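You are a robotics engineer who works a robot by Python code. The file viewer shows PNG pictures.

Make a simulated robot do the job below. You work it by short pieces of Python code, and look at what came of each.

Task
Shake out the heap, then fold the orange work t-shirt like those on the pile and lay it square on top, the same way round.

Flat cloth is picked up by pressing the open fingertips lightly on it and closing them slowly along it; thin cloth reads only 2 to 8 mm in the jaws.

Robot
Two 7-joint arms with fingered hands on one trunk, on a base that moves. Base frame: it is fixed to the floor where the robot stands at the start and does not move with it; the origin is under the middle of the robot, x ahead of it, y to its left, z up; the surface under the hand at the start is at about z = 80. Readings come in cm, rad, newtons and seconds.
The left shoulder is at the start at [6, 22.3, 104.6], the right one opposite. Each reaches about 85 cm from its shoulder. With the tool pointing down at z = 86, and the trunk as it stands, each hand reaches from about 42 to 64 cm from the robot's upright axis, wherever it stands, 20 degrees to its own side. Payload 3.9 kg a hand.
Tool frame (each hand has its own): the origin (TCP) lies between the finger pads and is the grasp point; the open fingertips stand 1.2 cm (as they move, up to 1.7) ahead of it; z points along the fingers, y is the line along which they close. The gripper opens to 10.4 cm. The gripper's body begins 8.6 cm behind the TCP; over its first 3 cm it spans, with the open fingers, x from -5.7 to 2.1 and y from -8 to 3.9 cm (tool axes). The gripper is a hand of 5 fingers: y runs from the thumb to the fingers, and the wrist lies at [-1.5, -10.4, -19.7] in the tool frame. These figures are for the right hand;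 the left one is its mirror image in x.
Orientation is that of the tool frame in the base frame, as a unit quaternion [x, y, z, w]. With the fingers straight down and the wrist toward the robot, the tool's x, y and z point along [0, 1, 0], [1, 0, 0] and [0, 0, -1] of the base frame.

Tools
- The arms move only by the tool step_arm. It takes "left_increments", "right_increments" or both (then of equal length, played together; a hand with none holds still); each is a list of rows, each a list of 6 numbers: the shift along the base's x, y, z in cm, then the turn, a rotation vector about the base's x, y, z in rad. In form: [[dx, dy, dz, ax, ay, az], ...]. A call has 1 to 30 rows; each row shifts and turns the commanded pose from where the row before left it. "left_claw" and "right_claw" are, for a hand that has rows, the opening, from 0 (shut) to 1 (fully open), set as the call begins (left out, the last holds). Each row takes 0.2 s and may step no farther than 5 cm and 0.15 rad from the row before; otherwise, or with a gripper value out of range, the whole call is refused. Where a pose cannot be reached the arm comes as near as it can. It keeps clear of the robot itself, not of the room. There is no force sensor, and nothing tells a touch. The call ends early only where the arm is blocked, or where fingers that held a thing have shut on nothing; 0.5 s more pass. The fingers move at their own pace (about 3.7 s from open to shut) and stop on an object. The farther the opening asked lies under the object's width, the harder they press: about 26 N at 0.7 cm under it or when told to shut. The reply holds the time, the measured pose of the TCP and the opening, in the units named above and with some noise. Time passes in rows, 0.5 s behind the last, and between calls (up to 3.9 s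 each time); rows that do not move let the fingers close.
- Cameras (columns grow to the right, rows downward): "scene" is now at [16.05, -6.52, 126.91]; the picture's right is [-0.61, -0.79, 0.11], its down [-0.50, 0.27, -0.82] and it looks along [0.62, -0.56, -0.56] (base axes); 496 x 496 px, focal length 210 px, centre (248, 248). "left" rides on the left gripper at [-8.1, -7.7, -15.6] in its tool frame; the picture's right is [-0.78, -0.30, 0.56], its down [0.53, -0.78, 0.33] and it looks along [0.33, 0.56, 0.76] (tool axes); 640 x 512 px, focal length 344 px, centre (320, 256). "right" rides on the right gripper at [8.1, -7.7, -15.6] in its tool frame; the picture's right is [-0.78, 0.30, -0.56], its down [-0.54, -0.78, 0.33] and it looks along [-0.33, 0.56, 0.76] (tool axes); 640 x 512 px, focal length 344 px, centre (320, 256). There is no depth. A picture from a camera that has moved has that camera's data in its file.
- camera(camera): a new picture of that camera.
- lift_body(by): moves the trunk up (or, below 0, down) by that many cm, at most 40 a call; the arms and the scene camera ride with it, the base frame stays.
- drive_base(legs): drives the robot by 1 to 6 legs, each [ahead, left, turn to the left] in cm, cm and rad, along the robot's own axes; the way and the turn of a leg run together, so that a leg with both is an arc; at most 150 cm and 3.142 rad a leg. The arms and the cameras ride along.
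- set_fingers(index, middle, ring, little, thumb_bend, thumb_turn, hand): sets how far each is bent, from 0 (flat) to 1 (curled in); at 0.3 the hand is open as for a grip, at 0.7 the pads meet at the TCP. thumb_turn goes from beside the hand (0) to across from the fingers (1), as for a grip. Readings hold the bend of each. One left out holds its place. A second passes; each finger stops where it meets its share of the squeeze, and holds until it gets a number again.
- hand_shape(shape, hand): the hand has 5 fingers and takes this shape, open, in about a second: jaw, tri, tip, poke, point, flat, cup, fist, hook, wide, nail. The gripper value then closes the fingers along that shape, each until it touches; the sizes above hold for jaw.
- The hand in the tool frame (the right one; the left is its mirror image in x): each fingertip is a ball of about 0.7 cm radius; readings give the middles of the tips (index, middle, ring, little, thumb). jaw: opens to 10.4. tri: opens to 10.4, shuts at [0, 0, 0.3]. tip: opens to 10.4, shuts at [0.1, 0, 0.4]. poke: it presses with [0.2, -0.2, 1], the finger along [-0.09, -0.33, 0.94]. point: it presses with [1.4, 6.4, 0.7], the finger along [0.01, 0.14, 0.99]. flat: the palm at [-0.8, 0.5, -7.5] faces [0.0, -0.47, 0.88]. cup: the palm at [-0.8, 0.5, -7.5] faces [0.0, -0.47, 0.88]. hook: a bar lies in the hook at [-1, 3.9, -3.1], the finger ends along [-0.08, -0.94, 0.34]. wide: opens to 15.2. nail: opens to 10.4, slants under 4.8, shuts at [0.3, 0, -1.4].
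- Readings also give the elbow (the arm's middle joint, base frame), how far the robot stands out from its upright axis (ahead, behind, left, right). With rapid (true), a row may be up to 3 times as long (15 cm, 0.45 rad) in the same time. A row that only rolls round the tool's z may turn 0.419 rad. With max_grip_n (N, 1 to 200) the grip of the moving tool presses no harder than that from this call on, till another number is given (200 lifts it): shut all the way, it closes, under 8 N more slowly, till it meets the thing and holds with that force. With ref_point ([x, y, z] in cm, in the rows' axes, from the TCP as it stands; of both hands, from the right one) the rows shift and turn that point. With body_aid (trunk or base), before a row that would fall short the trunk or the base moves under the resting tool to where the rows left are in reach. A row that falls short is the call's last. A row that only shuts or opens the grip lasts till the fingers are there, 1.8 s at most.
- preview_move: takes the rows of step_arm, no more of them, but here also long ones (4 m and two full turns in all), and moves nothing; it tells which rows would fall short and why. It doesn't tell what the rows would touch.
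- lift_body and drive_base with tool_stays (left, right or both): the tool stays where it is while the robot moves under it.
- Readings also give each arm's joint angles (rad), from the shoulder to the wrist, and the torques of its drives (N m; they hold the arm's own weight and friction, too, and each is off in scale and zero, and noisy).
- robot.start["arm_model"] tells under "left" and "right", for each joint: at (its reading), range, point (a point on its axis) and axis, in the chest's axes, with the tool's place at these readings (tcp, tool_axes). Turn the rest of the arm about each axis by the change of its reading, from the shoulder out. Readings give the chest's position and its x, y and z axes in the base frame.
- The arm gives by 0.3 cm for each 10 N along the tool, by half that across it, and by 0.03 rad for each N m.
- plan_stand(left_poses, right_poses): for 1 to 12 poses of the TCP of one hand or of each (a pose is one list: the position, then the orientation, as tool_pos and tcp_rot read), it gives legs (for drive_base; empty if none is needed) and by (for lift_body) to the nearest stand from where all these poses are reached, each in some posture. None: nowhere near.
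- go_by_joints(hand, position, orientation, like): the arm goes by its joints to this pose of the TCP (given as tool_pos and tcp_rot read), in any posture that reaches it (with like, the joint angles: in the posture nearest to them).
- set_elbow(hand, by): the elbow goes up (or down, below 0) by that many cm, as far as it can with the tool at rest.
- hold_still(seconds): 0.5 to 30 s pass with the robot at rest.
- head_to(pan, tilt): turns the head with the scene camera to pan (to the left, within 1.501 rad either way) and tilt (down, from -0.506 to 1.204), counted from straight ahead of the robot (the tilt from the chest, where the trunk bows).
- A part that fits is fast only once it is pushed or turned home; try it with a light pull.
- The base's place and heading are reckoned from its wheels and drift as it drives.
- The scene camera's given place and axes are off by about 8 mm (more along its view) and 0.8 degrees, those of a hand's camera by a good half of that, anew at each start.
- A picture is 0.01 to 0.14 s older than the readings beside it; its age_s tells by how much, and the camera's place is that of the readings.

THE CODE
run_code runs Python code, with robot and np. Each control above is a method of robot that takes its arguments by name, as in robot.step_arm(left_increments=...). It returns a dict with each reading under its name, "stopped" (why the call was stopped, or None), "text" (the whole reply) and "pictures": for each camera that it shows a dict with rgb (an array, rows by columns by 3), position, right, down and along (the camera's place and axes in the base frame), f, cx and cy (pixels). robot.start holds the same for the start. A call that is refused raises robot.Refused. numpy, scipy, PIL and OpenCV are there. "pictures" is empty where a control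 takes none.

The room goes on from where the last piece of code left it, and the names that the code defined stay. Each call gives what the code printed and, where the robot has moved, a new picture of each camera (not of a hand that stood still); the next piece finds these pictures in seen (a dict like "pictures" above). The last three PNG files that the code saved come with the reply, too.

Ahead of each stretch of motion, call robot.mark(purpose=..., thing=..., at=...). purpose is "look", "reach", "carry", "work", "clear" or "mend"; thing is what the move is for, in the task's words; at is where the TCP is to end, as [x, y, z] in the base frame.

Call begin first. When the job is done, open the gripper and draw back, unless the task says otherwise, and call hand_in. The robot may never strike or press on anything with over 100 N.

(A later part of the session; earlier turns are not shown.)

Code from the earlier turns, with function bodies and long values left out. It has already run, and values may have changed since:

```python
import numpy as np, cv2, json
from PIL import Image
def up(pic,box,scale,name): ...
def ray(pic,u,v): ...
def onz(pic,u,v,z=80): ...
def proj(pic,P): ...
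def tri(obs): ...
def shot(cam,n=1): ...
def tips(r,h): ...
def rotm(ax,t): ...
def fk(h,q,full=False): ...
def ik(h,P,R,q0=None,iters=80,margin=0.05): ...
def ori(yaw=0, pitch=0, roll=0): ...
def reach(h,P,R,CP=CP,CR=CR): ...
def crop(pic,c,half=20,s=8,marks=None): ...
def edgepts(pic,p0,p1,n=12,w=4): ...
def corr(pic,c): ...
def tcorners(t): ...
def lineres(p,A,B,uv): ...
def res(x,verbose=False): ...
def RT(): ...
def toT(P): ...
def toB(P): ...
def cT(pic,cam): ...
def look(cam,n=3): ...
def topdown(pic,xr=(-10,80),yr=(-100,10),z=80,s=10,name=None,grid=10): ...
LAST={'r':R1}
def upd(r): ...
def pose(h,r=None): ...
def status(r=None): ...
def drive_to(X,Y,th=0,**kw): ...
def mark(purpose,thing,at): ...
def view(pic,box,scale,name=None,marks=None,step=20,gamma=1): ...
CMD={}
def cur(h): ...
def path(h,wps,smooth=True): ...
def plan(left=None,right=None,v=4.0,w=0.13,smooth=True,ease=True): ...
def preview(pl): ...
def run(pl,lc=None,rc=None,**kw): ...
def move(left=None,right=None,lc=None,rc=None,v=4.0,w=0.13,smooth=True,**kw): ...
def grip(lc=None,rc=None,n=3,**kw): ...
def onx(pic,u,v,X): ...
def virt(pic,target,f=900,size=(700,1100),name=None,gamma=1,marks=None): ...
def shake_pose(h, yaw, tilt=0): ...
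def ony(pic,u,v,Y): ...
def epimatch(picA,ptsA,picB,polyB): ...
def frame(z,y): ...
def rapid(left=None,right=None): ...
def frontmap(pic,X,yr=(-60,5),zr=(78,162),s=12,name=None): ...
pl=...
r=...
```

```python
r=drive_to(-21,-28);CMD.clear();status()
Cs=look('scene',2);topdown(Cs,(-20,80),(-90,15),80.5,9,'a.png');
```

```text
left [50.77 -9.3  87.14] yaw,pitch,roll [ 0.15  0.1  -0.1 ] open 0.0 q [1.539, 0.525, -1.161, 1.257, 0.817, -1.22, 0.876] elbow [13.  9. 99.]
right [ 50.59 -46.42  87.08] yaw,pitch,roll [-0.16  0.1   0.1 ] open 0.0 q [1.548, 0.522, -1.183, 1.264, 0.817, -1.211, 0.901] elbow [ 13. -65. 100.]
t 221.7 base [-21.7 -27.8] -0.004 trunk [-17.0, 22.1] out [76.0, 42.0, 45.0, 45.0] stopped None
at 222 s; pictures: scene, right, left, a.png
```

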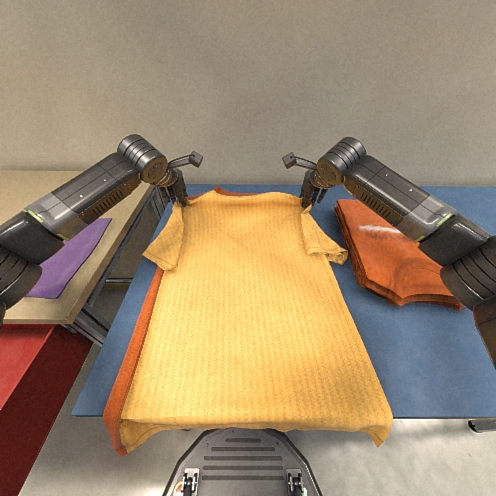

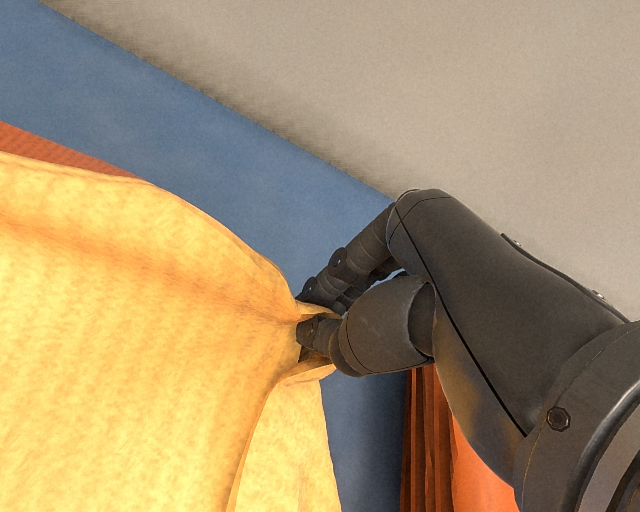

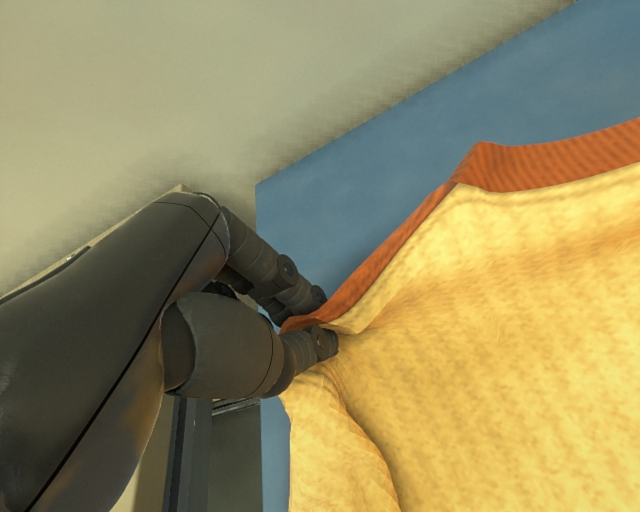

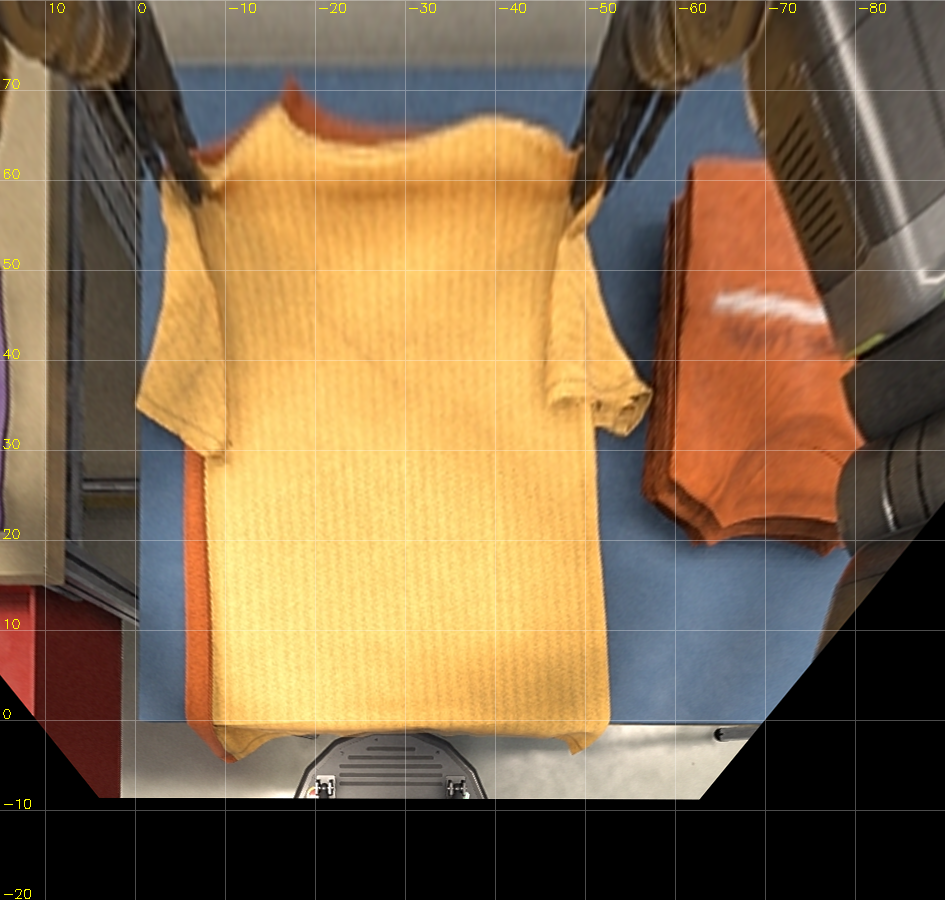

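```python
for X,pt in [(60,0.3),(59.5,0.35),(59,0.4)]:
    pl=plan(left=[([X,-9.2,82.6],ori(0.0,pt,-0.05))],right=[([X,-46.4,82.6],ori(0.0,pt,0.05))],v=2,w=0.1)
    r=preview(pl)
    if 'every row' in r['text']:
        r=run(pl);status();break
```

```text
preview: every row is in reach
left fingertips at the last pose, as now bent (base frame): [[103.5, -23.0, 82.2], [103.9, -21.5, 82.0], [104.3, -19.8, 82.2], [104.9, -18.2, 83.4], [102.7, -22.1, 81.8]]
right fingertips at the last pose, as now bent (base frame): [[90.3, -56.4, 82.2], [89.8, -58.0, 82.2], [88.8, -59.4, 82.3], [88.0, -60.9, 83.5], [89.0, -56.8, 81.9]]
left [60.21 -9.21 82.48] yaw,pitch,roll [ 0.    0.29 -0.05] open 0.0 q [1.499, 0.33, -1.162, 0.778, 0.763, -0.752, 0.578] elbow [16.  3. 98.]
right [ 60.16 -46.4   82.52] yaw,pitch,roll [0.   0.3  0.05] open 0.0 q [1.511, 0.312, -1.183, 0.761, 0.778, -0.745, 0.574] elbow [ 15. -59.  98.]
t 225.3 base [-21.7 -27.8] -0.004 trunk [-17.0, 22.1] out [85.0, 42.0, 39.0, 38.0] stopped None
at 225 s; pictures: scene, right, left
```

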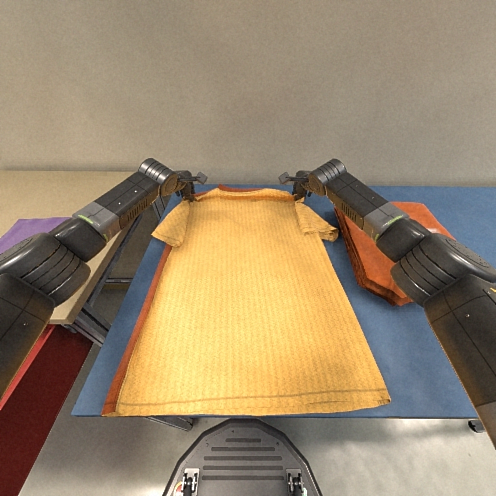

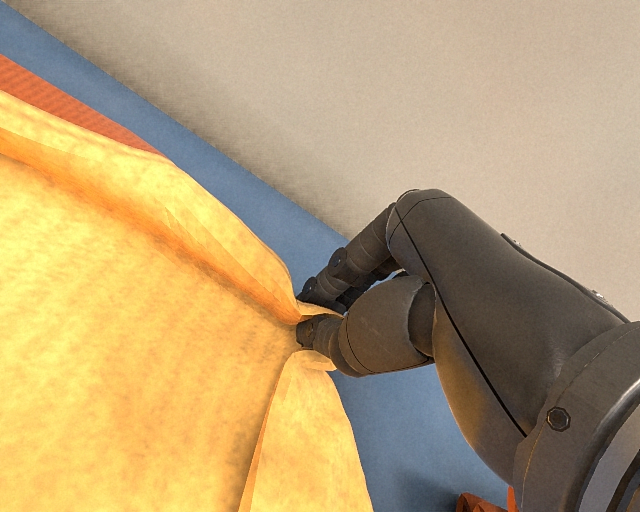

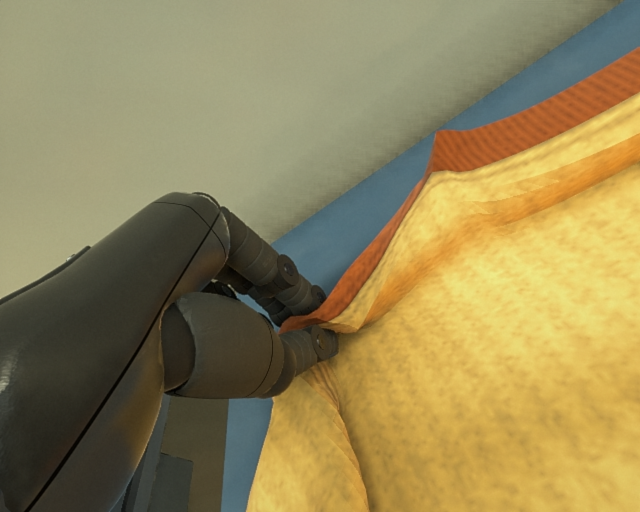

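```python
mark('clear','shoulders of the t-shirt',[44,-5,100])
r=move(left=[([60.2,-9.2,83.2],None)],right=[([60.2,-46.4,83.2],None)],lc=0.35,rc=0.35,v=0.2)
pl=plan(left=[([60,-9,88],None),([42,-4,101],ori(0,0.1))],right=[([60,-46.6,88],None),([42,-52,101],ori(0,0.1))],v=[2.5,4])
r=preview(pl)
if 'every row' in r['text']:
    r=run(pl);status()
    Cs=look('scene',3);topdown(Cs,(-10,76),(-75,10),80.7,12,'a.png',grid=5);
    Cl=look('left',2);Cr=look('right',2)
    a=topdown(Cl,(25,75),(-30,10),81,16,grid=5);b=topdown(Cr,(25,75),(-66,-26),81,16,grid=5);Image.fromarray(np.hstack([a,b])).save('b.png')
```

```text
preview: every row is in reach
left fingertips at the last pose, as now bent (base frame): [[90.6, -12.4, 100.7], [91.3, -10.8, 100.7], [91.8, -9.2, 101.1], [92.5, -8.0, 102.3], [86.0, -9.9, 100.3]]
right fingertips at the last pose, as now bent (base frame): [[73.6, -56.0, 100.7], [72.9, -57.5, 100.7], [72.3, -59.0, 101.1], [71.8, -60.5, 102.3], [68.5, -54.6, 100.3]]
left [ 42.23  -3.94 100.84] yaw,pitch,roll [-0.   0.1 -0. ] open 3.72 q [1.74, 0.757, -1.075, 1.564, 1.051, -1.503, 0.695] elbow [ 10.  16. 105.]
right [ 42.14 -51.97 100.85] yaw,pitch,roll [-0.   0.1  0. ] open 3.7 q [1.754, 0.752, -1.098, 1.557, 1.063, -1.491, 0.695] elbow [  9. -71. 106.]
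t 230.7 base [-21.7 -27.8] -0.004 trunk [-17.0, 22.1] out [70.0, 42.0, 51.0, 51.0] stopped None
at 231 s; pictures: scene, right, left, a.png, b.png
```

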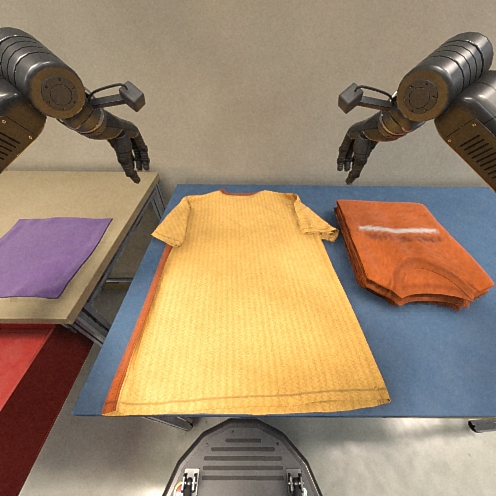

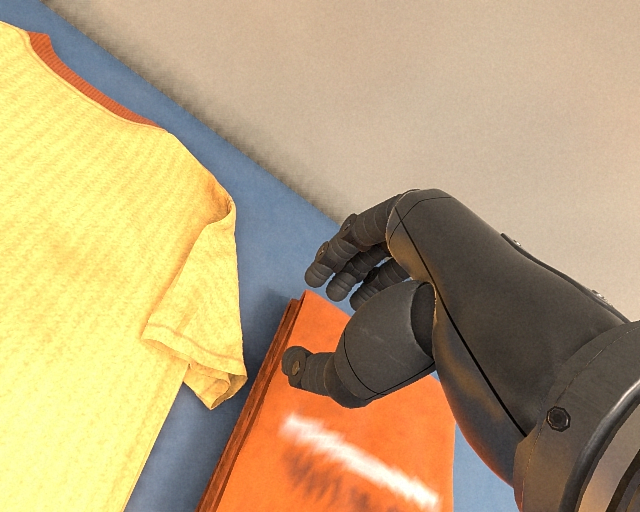

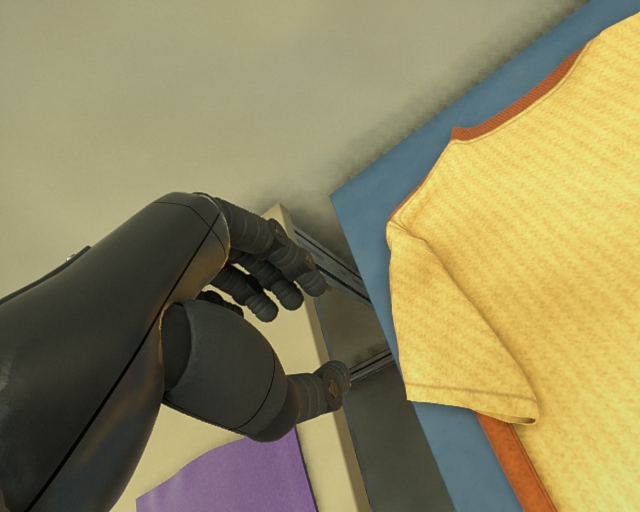

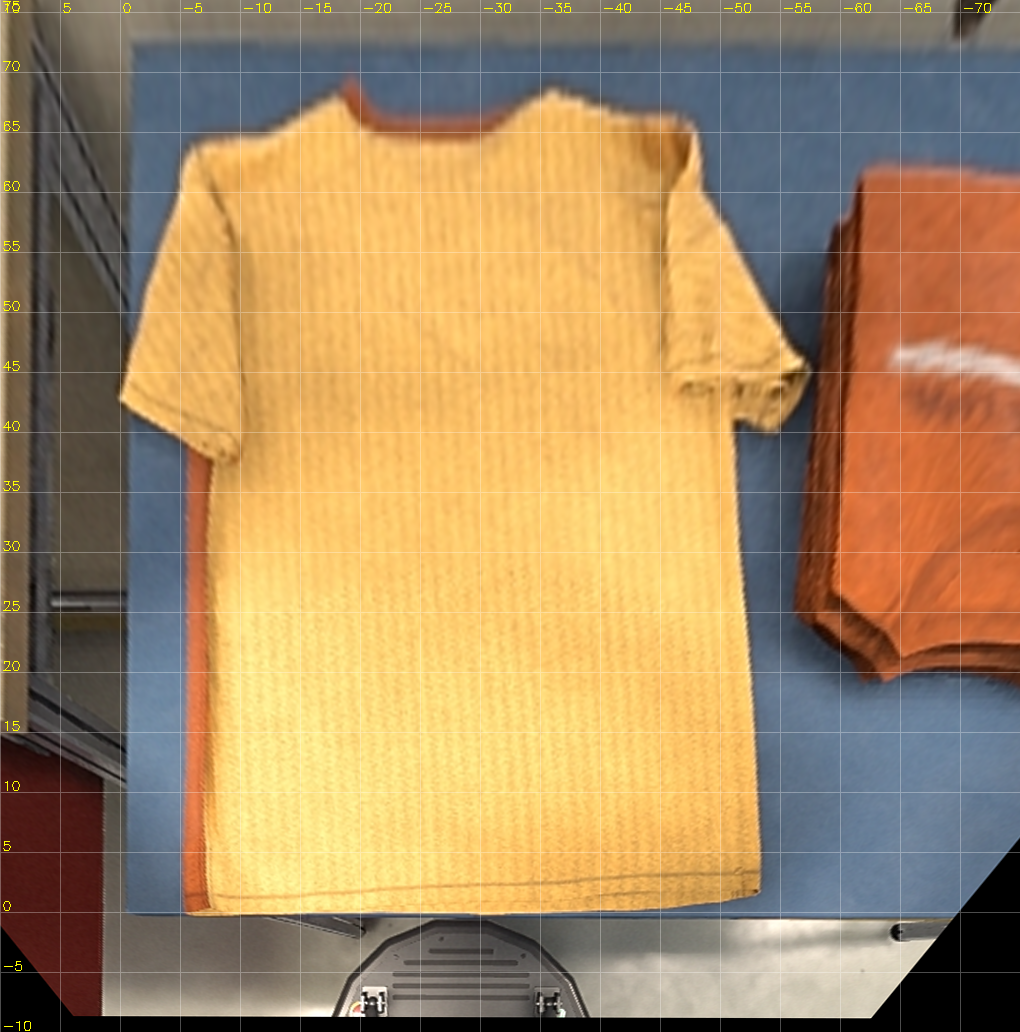

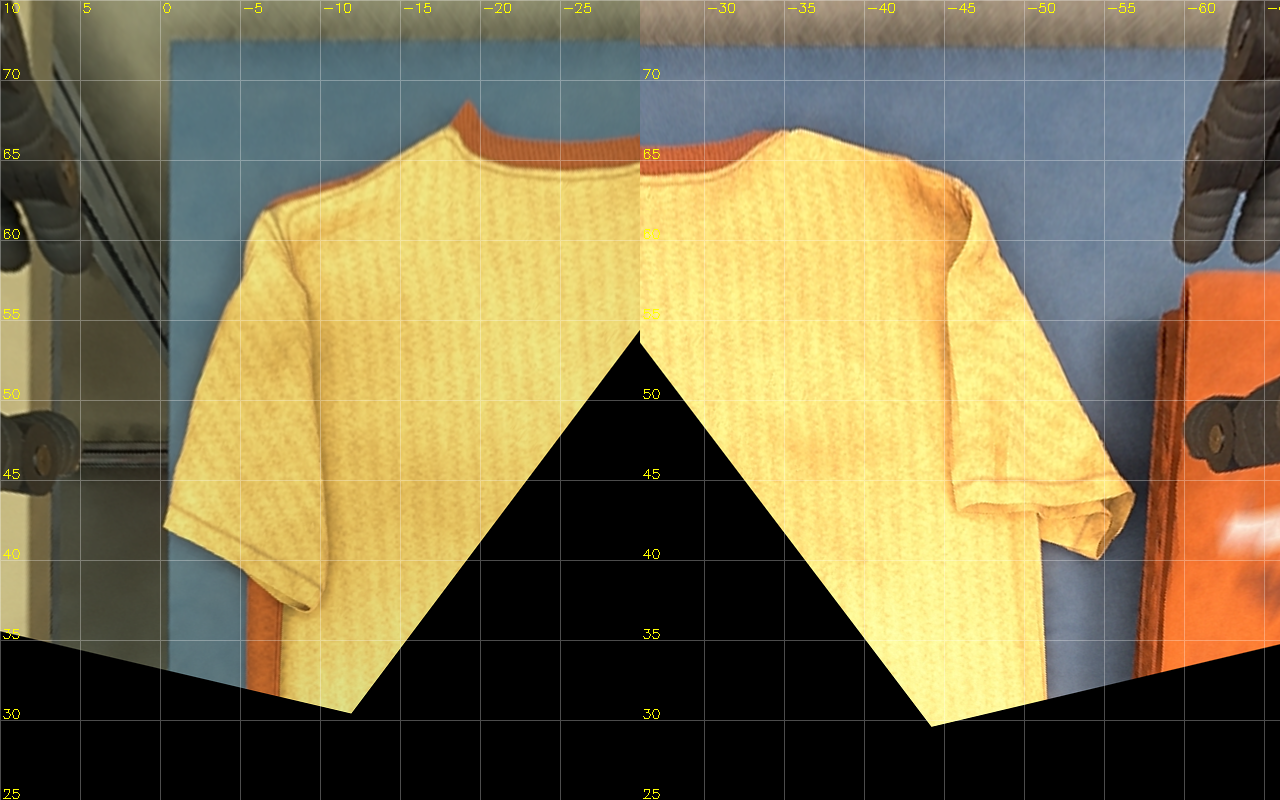

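```python
def foldplan(far,near,fh,nh,**kw):
    return plan(**{fh:far,nh:near},**kw)
for Xn in (5,7,9):
    appL=[([43.5,-2.5,92],ori(-1.0,0.05)),([44.3,-2.0,86],ori(-1.4,0)),([44.3,-2.0,81.1],ori(-1.4,0))]
    appR=[([20,-24,96],ori(0.9,0.05)),([Xn,-6.8,87],ori(1.57,0)),([Xn,-6.8,81.1],ori(1.57,0))]
    fL=[([45,-4,89],ori(-1.3,0.05)),([48,-13,97],ori(-1.0,0.1)),([50.5,-25,94],ori(-0.65,0.2)),([51,-33.5,84],ori(-0.45,0.25))]
    fR=[([Xn,-8.5,85],ori(1.57,0.05)),([Xn+.3,-14.5,88.5],ori(1.57,0.2)),([Xn+.6,-20.5,86.5],ori(1.57,0.4)),([Xn+.7,-23.2,83],ori(1.57,0.5))]
    print(Xn);r=preview(plan(left=appL+fL,right=appR+fR))
```

```text
5
preview: every row is in reach
left fingertips at the last pose, as now bent (base frame): [[87.4, -43.9, 84.1], [88.7, -42.8, 84.1], [89.8, -41.5, 84.5], [90.8, -40.6, 85.7], [84.4, -39.8, 82.9]]
right fingertips at the last pose, as now bent (base frame): [[48.0, -13.0, 83.8], [49.6, -13.6, 83.8], [51.0, -14.3, 84.1], [52.4, -15.3, 85.3], [46.9, -17.5, 81.4]]
7
preview: every row is in reach
left fingertips at the last pose, as now bent (base frame): [[87.3, -43.9, 84.1], [88.7, -42.8, 84.1], [89.8, -41.5, 84.5], [90.8, -40.5, 85.7], [84.3, -39.8, 82.9]]
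right fingertips at the last pose, as now bent (base frame): [[49.8, -13.7, 83.8], [51.4, -14.3, 83.8], [52.8, -15.1, 84.1], [54.2, -16.0, 85.3], [48.7, -18.2, 81.4]]
9
preview: every row is in reach
left fingertips at the last pose, as now bent (base frame): [[87.3, -43.9, 84.1], [88.7, -42.8, 84.1], [89.8, -41.5, 84.5], [90.8, -40.6, 85.7], [84.3, -39.8, 82.9]]
right fingertips at the last pose, as now bent (base frame): [[51.7, -14.4, 83.8], [53.3, -15.0, 83.8], [54.7, -15.8, 84.1], [56.1, -16.8, 85.3], [50.6, -18.9, 81.4]]
at 231 s; pictures: scene
```

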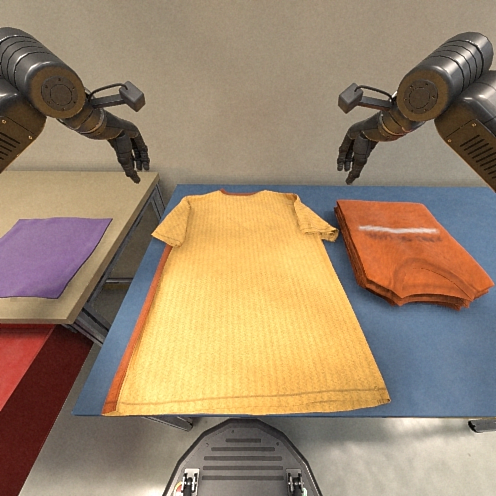

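```python
Xn=4.5
appL=[([43.5,-2.5,92],ori(-1.0,0.05)),([44.5,-2.1,86],ori(-1.4,0)),([44.5,-2.1,81.2],ori(-1.4,0))]
appR=[([20,-24,96],ori(0.9,0.05)),([Xn,-6.7,87],ori(1.57,0)),([Xn,-6.7,81.2],ori(1.57,0))]
pl=plan(left=appL,right=appR,v=[4.5,4,1.8],w=0.14);r=preview(pl)
if 'every row' in r['text']:
    mark('reach','left side of the t-shirt (cuff and hem)',[44.5,-2.1,81.2])
    r=run(pl,lc=0.27,rc=0.38);status();print(r['left_joint torques'],r['right_joint torques'])
```

```text
preview: every row is in reach
left fingertips at the last pose, as now bent (base frame): [[90.4, -12.4, 80.6], [92.1, -12.8, 80.6], [93.8, -13.1, 81.0], [95.1, -13.6, 82.2], [92.1, -7.4, 80.7]]
right fingertips at the last pose, as now bent (base frame): [[53.0, 3.0, 80.7], [54.5, 2.3, 80.7], [56.0, 1.7, 81.1], [57.6, 1.4, 82.3], [51.6, -2.1, 80.8]]
left [44.73 -2.1  81.41] yaw,pitch,roll [-1.4   0.01  0.  ] open 2.77 q [1.524, 0.483, -0.981, 0.609, 1.695, -1.518, -1.342] elbow [14.  8. 99.]
right [ 4.5  -6.63 81.3 ] yaw,pitch,roll [ 1.57 -0.01  0.  ] open 3.92 q [1.628, -0.091, -1.599, 1.915, 1.157, -1.019, 0.511] elbow [ 17. -45. 101.]
t 235.5 base [-21.7 -27.8] -0.004 trunk [-17.0, 22.1] out [73.0, 42.0, 44.0, 28.0] stopped None
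[14.06, 1.18, 1.65, 0.81, -0.18, -0.36, -0.09] [11.84, -1.6, 6.05, 2.03, -0.18, 0.24, 0.07]
at 235 s; pictures: scene, right, left
```

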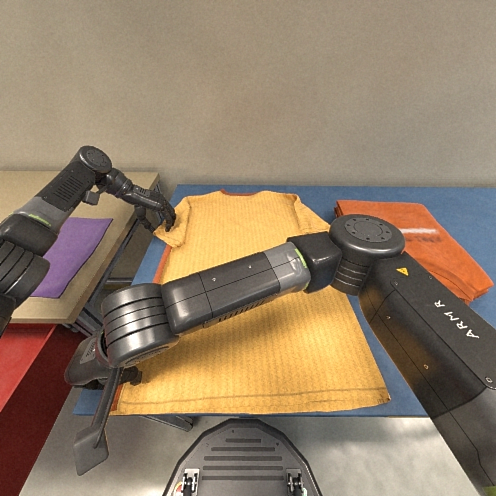

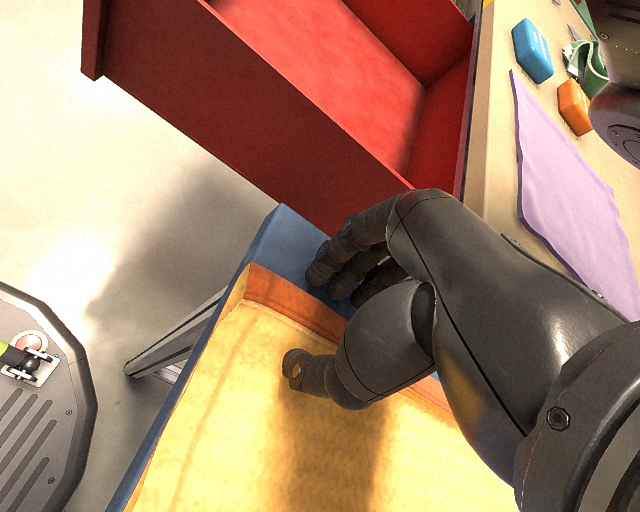

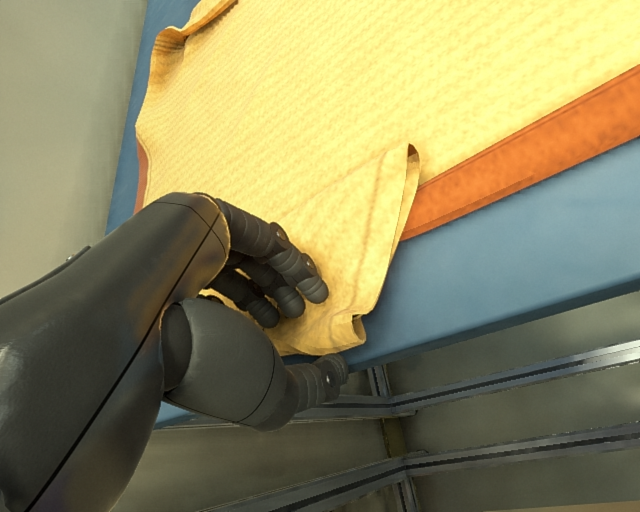

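```python
r=move(left=[([44.4,-2.2,80.95],None)],right=[([Xn,-6.7,80.95],None)],v=1)
r=grip(lc=0,rc=0,n=1);status();print(r['left_fingertips'],r['right_fingertips']);print(r['left_joint torques'],r['right_joint torques'])
```

```text
left [44.72 -2.22 81.46] yaw,pitch,roll [-1.4   0.01  0.  ] open 0.0 q [1.524, 0.483, -0.981, 0.611, 1.695, -1.518, -1.34] elbow [14.  8. 99.]
right [ 4.54 -6.6  81.21] yaw,pitch,roll [ 1.57 -0.01 -0.  ] open 0.0 q [1.627, -0.091, -1.6, 1.911, 1.157, -1.018, 0.508] elbow [ 17. -45. 101.]
t 238.8 base [-21.7 -27.8] -0.004 trunk [-17.0, 22.1] out [72.0, 43.0, 44.0, 28.0] stopped None
[[-0.71, 0.43, 0.44], [1.15, 0.25, 0.38], [2.77, 0.01, 0.05], [4.14, 0.17, -1.16], [0.09, -0.36, 0.29]] [[0.6, 0.02, 0.33], [-1.1, 0.3, 0.4], [-2.78, 0.02, 0.01], [-4.29, 0.09, -1.22], [-0.14, -1.48, 0.18]]
[11.95, 1.3, 0.24, 0.43, -0.46, -0.23, -0.13] [10.62, -0.76, 5.01, 2.03, -0.37, 0.26, 0.13]
at 239 s; pictures: scene, right, left
```

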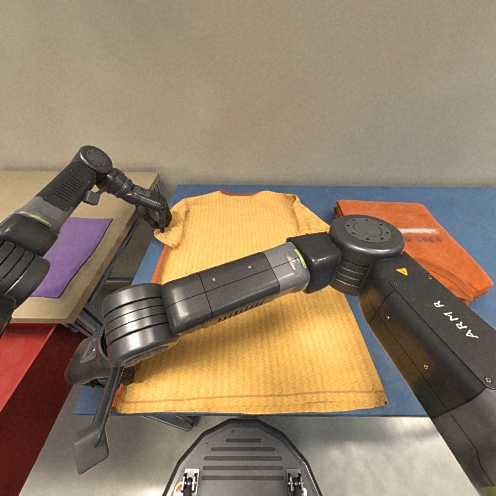

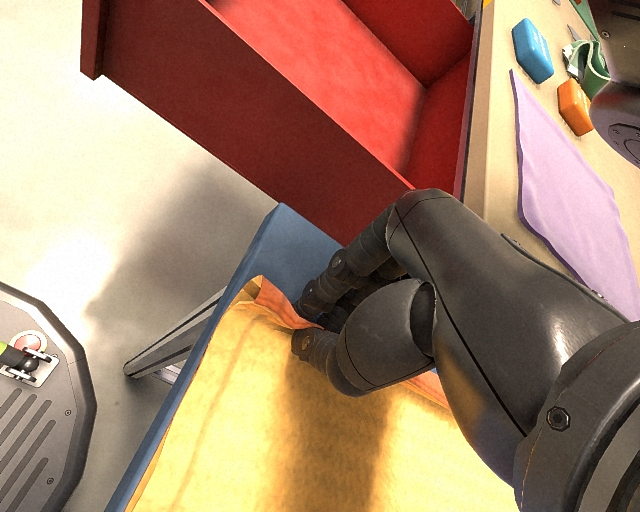

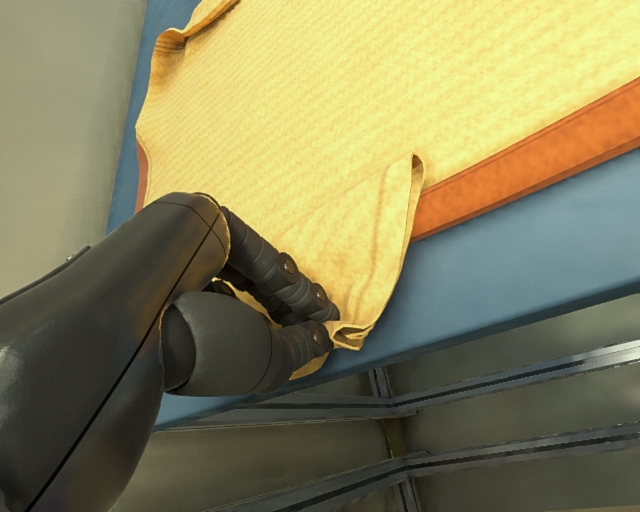

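```python
fL=[([45,-4,89],ori(-1.3,0.05)),([48,-13,96.5],ori(-1.0,0.1)),([50.5,-24,93.5],ori(-0.65,0.2)),([51,-31,85.5],ori(-0.45,0.25))]
fR=[([Xn,-8.3,84.5],ori(1.57,0.05)),([Xn+.2,-13.5,87],ori(1.57,0.2)),([Xn+.4,-18,86],ori(1.57,0.4)),([Xn+.5,-20.6,83.7],ori(1.57,0.5))]
pl=plan(left=fL,right=fR,v=2.6,w=0.1);r=preview(pl)
if 'every row' in r['text']:
    mark('work','t-shirt (fold the left side in)',[51,-33,84])
    r=run(pl);status()
    Cs=look('scene',2);Cl=look('left',1);Cr=look('right',1)
    Image.fromarray(np.hstack([topdown(p,(-5,75),(-60,2),81,9,grid=5) for p in (Cs,Cl,Cr)])).save('a.png')
```

```text
preview: every row is in reach
left fingertips at the last pose, as now bent (base frame): [[86.9, -40.2, 85.0], [88.1, -38.9, 85.0], [89.1, -37.4, 85.3], [90.0, -36.4, 86.6], [86.9, -39.0, 85.0]]
right fingertips at the last pose, as now bent (base frame): [[47.4, -12.4, 83.3], [49.2, -13.0, 83.3], [50.4, -13.8, 83.6], [51.8, -14.7, 84.7], [47.6, -14.0, 82.7]]
left [ 51.21 -31.05  85.32] yaw,pitch,roll [-0.44  0.25 -0.  ] open 0.0 q [1.546, 0.173, -1.269, 1.059, 0.869, -0.885, 0.517] elbow [17. -2. 99.]
right [  5.1  -20.63  83.57] yaw,pitch,roll [ 1.57  0.49 -0.  ] open 0.0 q [1.339, 0.677, -1.536, 2.424, 0.925, -0.543, 0.297] elbow [  9. -69.  94.]
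t 243.7 base [-21.7 -27.8] -0.004 trunk [-17.0, 22.1] out [77.0, 42.0, 34.0, 48.0] stopped None
at 244 s; pictures: scene, right, left, a.png
```

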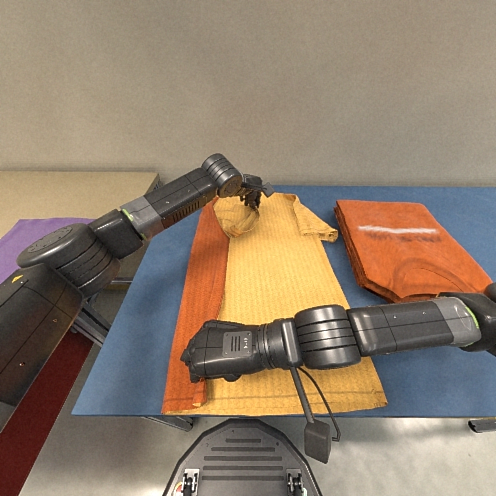

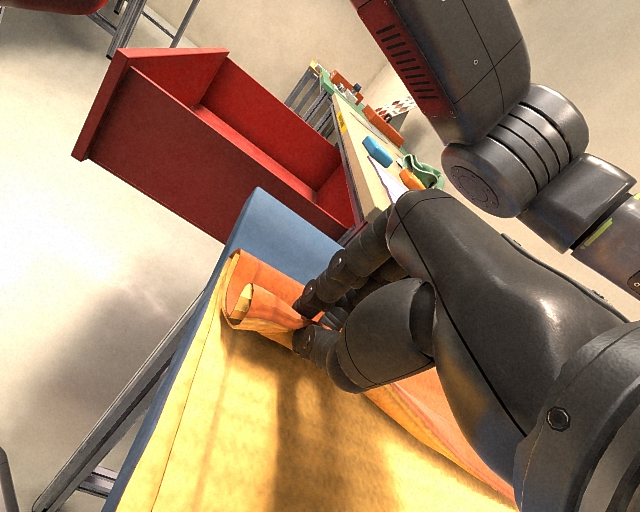

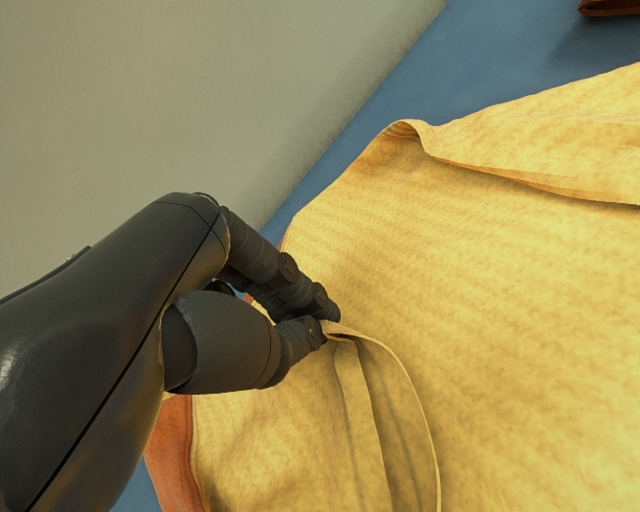

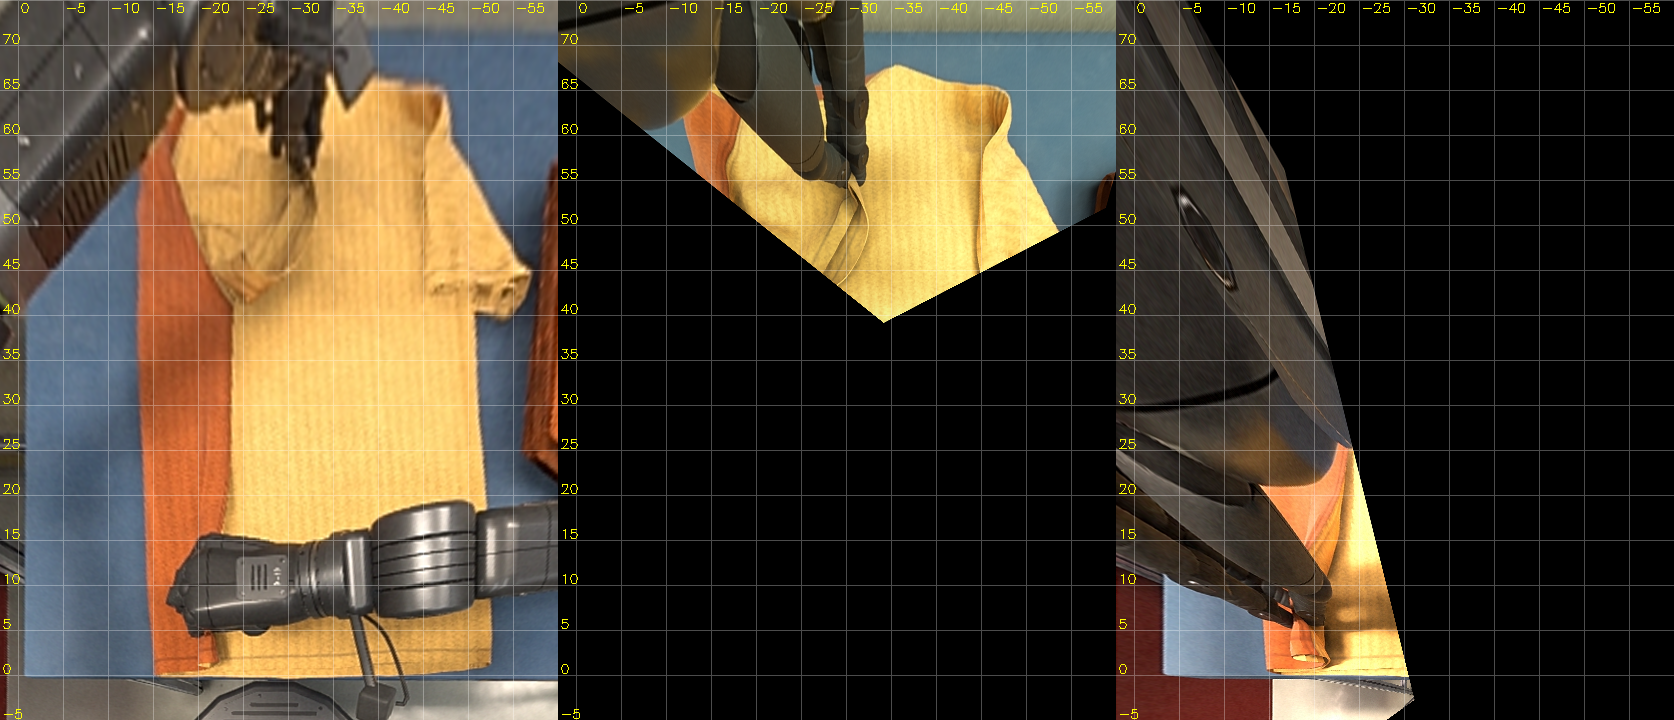

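```python
r=move(left=[([50.8,-33.2,83.4],None)],right=[([Xn+.5,-21.2,83.3],None)],v=1.2)
mark('clear','left side of the t-shirt',[48,-32,95])
r=grip(lc=0.3,rc=0.32,n=1)
pl=plan(left=[([51,-35,87],None),([44,-30,99],ori(-0.5,0.2))],right=[([Xn+.5,-23.5,86.5],None),([12,-40,97],ori(1.3,0.3))],v=[2,4]);r=preview(pl)
if 'every row' in r['text']:
    r=run(pl);status()
    Cs=look('scene',2);Cl=look('left',1);Cr=look('right',1)
    Image.fromarray(np.hstack([topdown(p,(-5,75),(-62,0),81,9,grid=5) for p in (Cs,Cl,Cr)])).save('a.png')
```

```text
preview: right hand would fall short: row 4, 5 (row 4: joint 4 at its end (1 is at the shoulder); short by 1.8 cm and 0.052 rad; another posture of the arm reaches the last pose; with body_aid the robot looks for a place from which the rows are in reach)
left fingertips at the last pose, as now bent (base frame): [[81.9, -38.0, 98.9], [83.2, -36.9, 98.9], [84.5, -35.8, 99.3], [85.6, -34.8, 100.5], [79.5, -34.2, 98.1]]
right fingertips at the last pose, as now bent (base frame): [[48.3, -31.1, 97.2], [49.7, -32.2, 97.2], [50.9, -33.2, 97.6], [52.0, -34.2, 98.8], [46.0, -35.3, 95.8]]
at 247 s; pictures: scene, right, left
```

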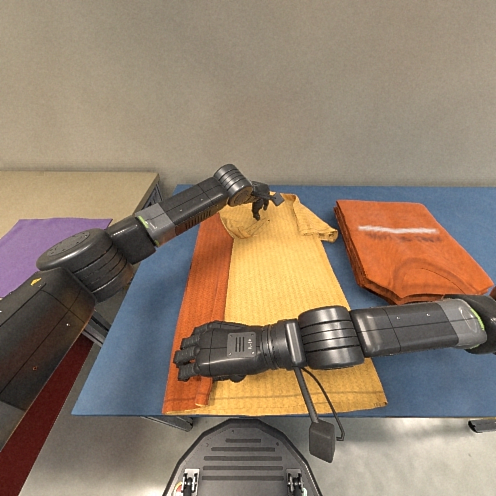

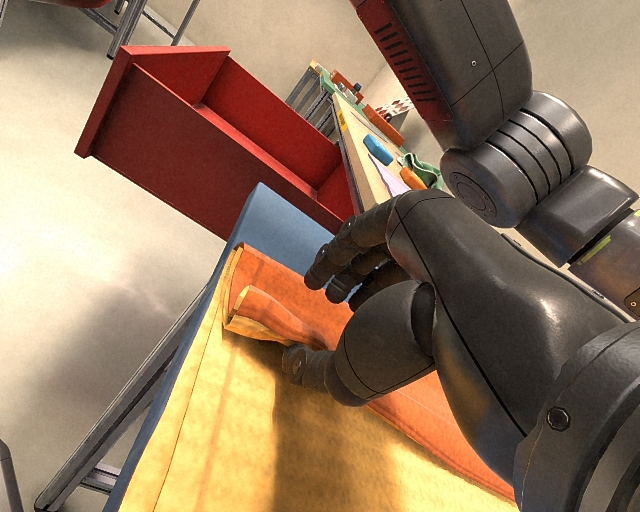

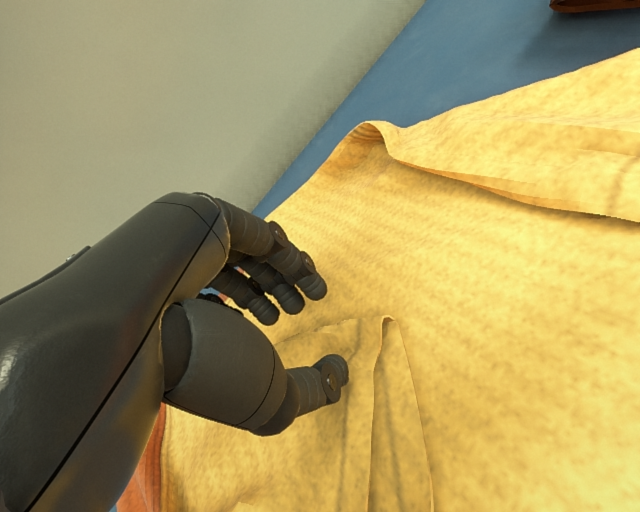

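```python
Cs=look('scene',3);Cr=look('right',2)
a=view(Cs,(155,340,245,425),9,gamma=.9,step=10);b=view(Cr,(200,230,400,420),4,gamma=1.2)
Image.fromarray(np.hstack([a[:760],b[:760]])).save('a.png');status();print(tips(LAST['r'],'right').shape,toT(tips(LAST['r'],'right')).round(1))
```

```text
left [ 51.01 -33.26  83.2 ] yaw,pitch,roll [-0.44  0.25 -0.  ] open 3.16 q [1.517, 0.115, -1.283, 1.012, 0.819, -0.857, 0.548] elbow [17. -4. 98.]
right [  5.13 -21.2   83.2 ] yaw,pitch,roll [ 1.57  0.49 -0.  ] open 3.42 q [1.339, 0.7, -1.548, 2.428, 0.935, -0.524, 0.272] elbow [  8. -70.  94.]
t 246.7 base [-21.7 -27.8] -0.004 trunk [-17.0, 22.1] out [78.0, 42.0, 32.0, 48.0] stopped None
(5, 3) [[  4.6 -18.9  84. ]
 [  6.2 -18.9  84. ]
 [  7.8 -19.1  84.2]
 [  9.4 -19.5  85.5]
 [  5.2 -23.2  81.7]]
at 247 s; pictures: a.png
```

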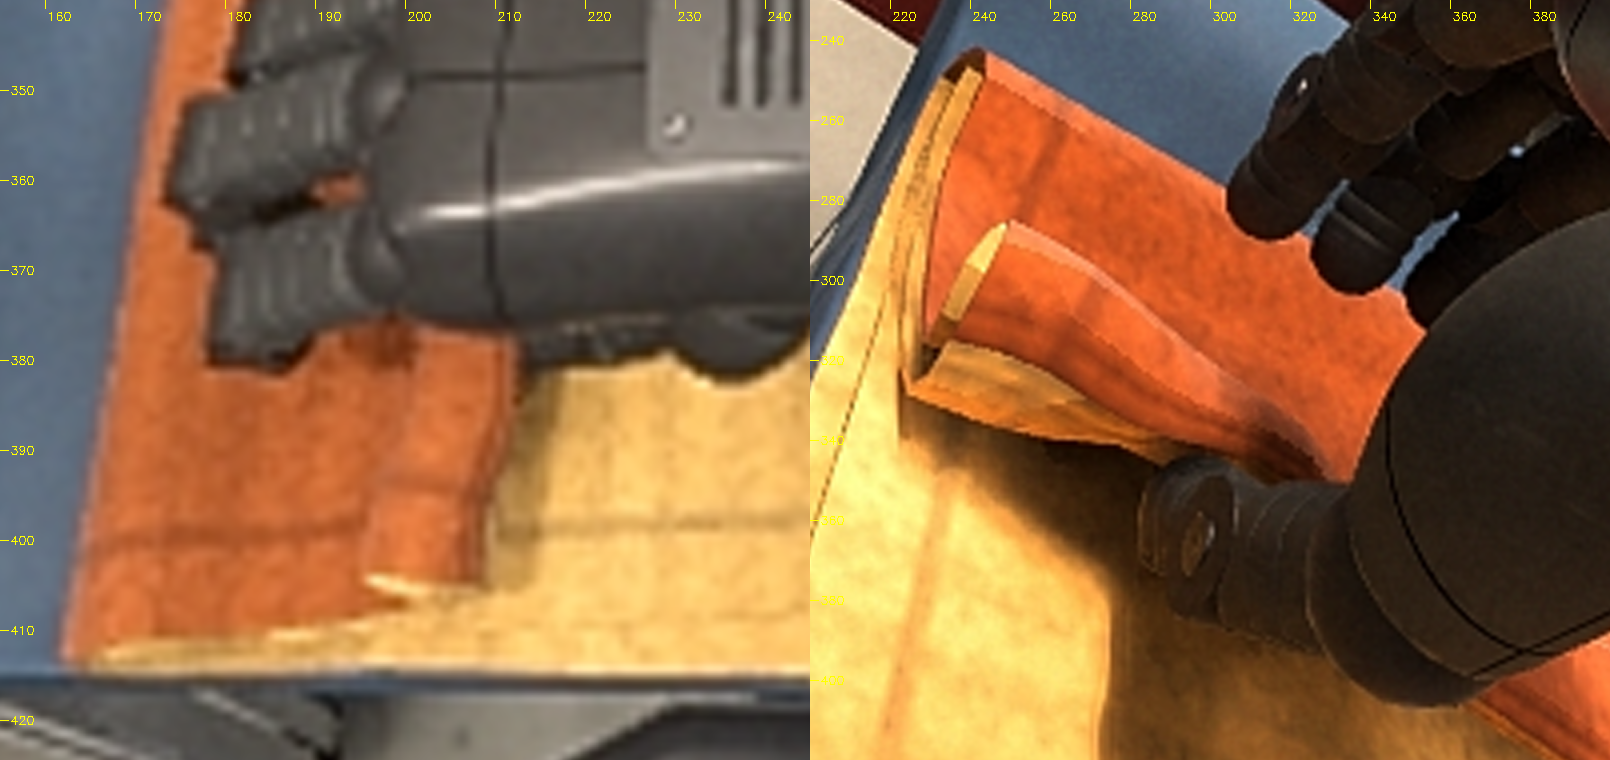

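```python
pl=plan(left=[([51,-34.5,86.5],None),([49,-34,92],None),([40,-24,101],ori(-0.5,0.2))],right=[([4.6,-21.4,82.6],ori(1.57,0.08)),([4.8,-27,82.7],ori(1.57,0.05)),([16,-40,98],ori(1.3,0.1))],v=[1.5,2,4]);r=preview(pl)
if 'every row' in r['text']:
    r=run(pl);status()
    Cs=look('scene',2);Cl=look('left',1);Cr=look('right',1)
    Image.fromarray(np.hstack([topdown(p,(-5,75),(-62,0),81,9,grid=5) for p in (Cs,Cl,Cr)])).save('a.png')
```

```text
preview: every row is in reach
left fingertips at the last pose, as now bent (base frame): [[80.4, -31.0, 100.9], [81.7, -29.9, 100.9], [82.9, -28.7, 101.3], [84.1, -27.7, 102.5], [77.9, -27.1, 100.1]]
right fingertips at the last pose, as now bent (base frame): [[52.1, -32.6, 97.7], [53.4, -33.6, 97.7], [54.7, -34.6, 98.1], [55.9, -35.4, 99.3], [49.6, -36.8, 97.3]]
left [ 40.24 -24.06 100.86] yaw,pitch,roll [-0.5  0.2 -0. ] open 3.16 q [1.747, 0.483, -1.134, 1.595, 1.114, -1.293, 0.578] elbow [ 15.   8. 105.]
right [ 16.14 -40.05  97.88] yaw,pitch,roll [1.3 0.1 0. ] open 3.42 q [1.885, 1.075, -1.283, 2.201, 1.976, -1.121, -0.136] elbow [  1. -78. 108.]
t 250.3 base [-21.7 -27.8] -0.004 trunk [-17.0, 22.1] out [68.0, 42.0, 44.0, 57.0] stopped None
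at 250 s; pictures: scene, right, left, a.png
```

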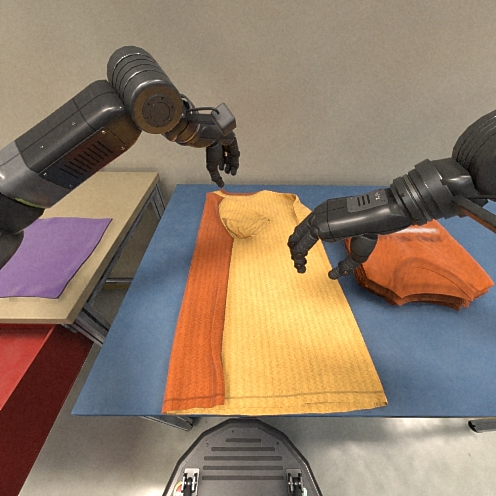

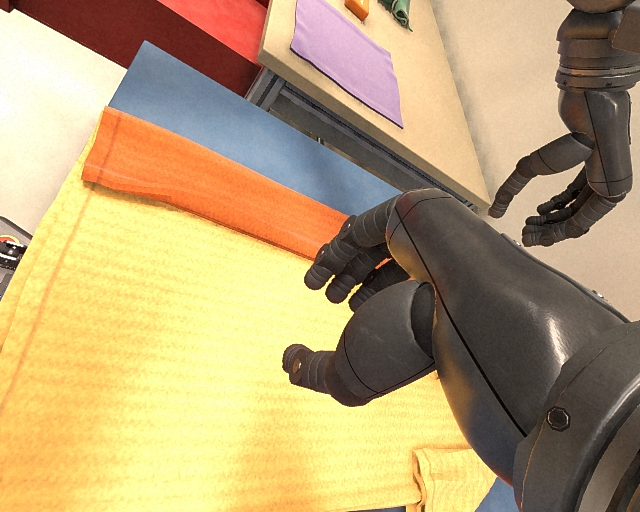

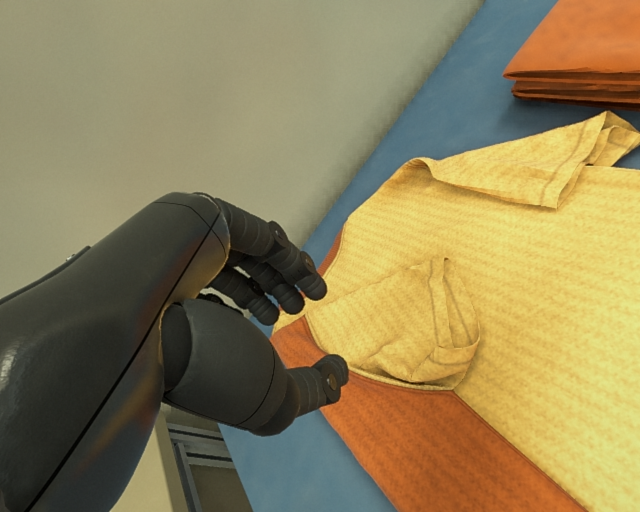

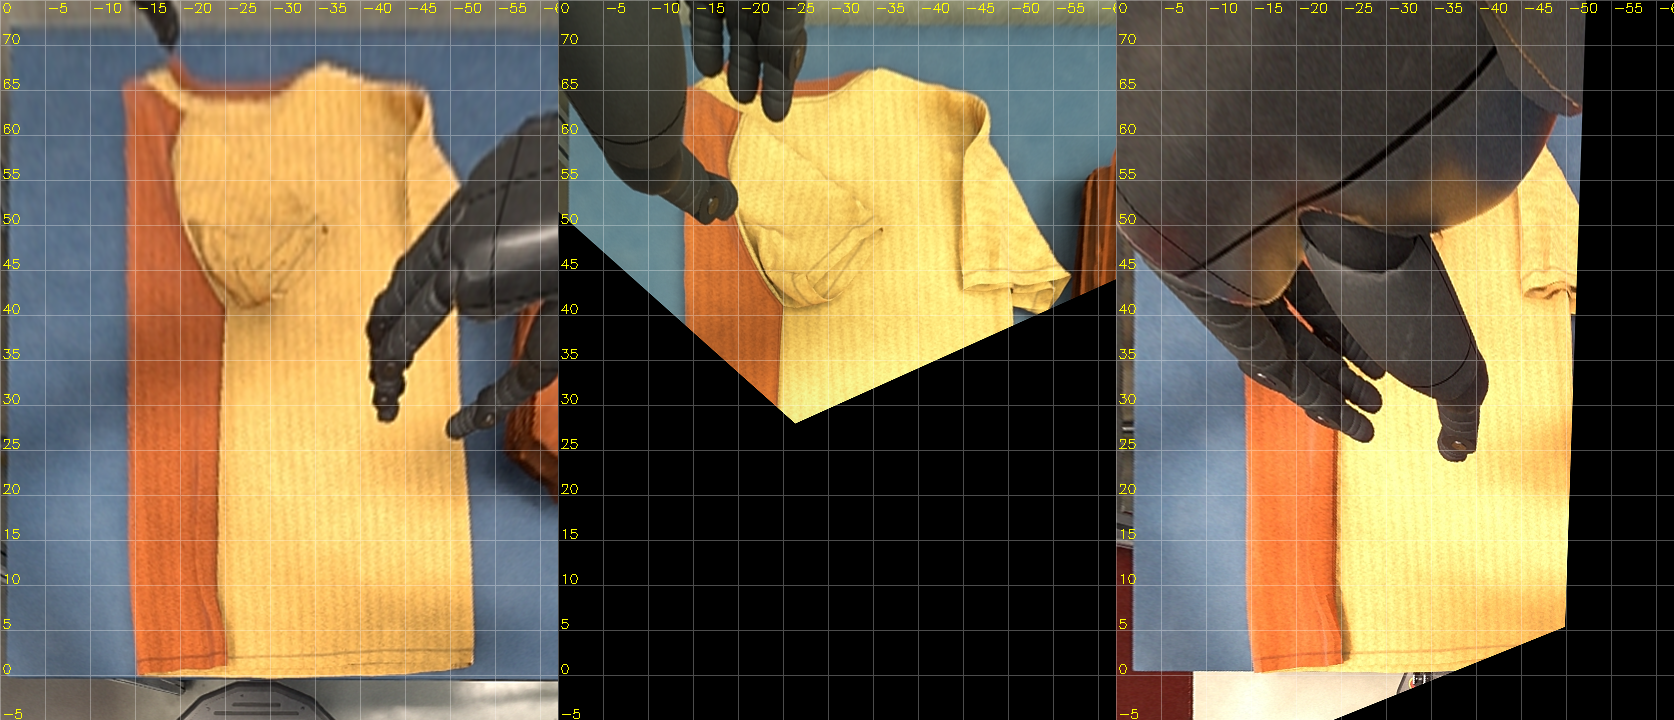

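```python
Cl=look('left',3);Cr=look('right',3);Cs=look('scene',3)
a=view(Cl,(400,95,640,235),5,gamma=1.2);b=view(Cr,(395,430,515,512),6,gamma=1.8)
Image.fromarray(a).save('a.png');Image.fromarray(b).save('b.png')
```

```text
at 250 s; pictures: a.png, b.png
```

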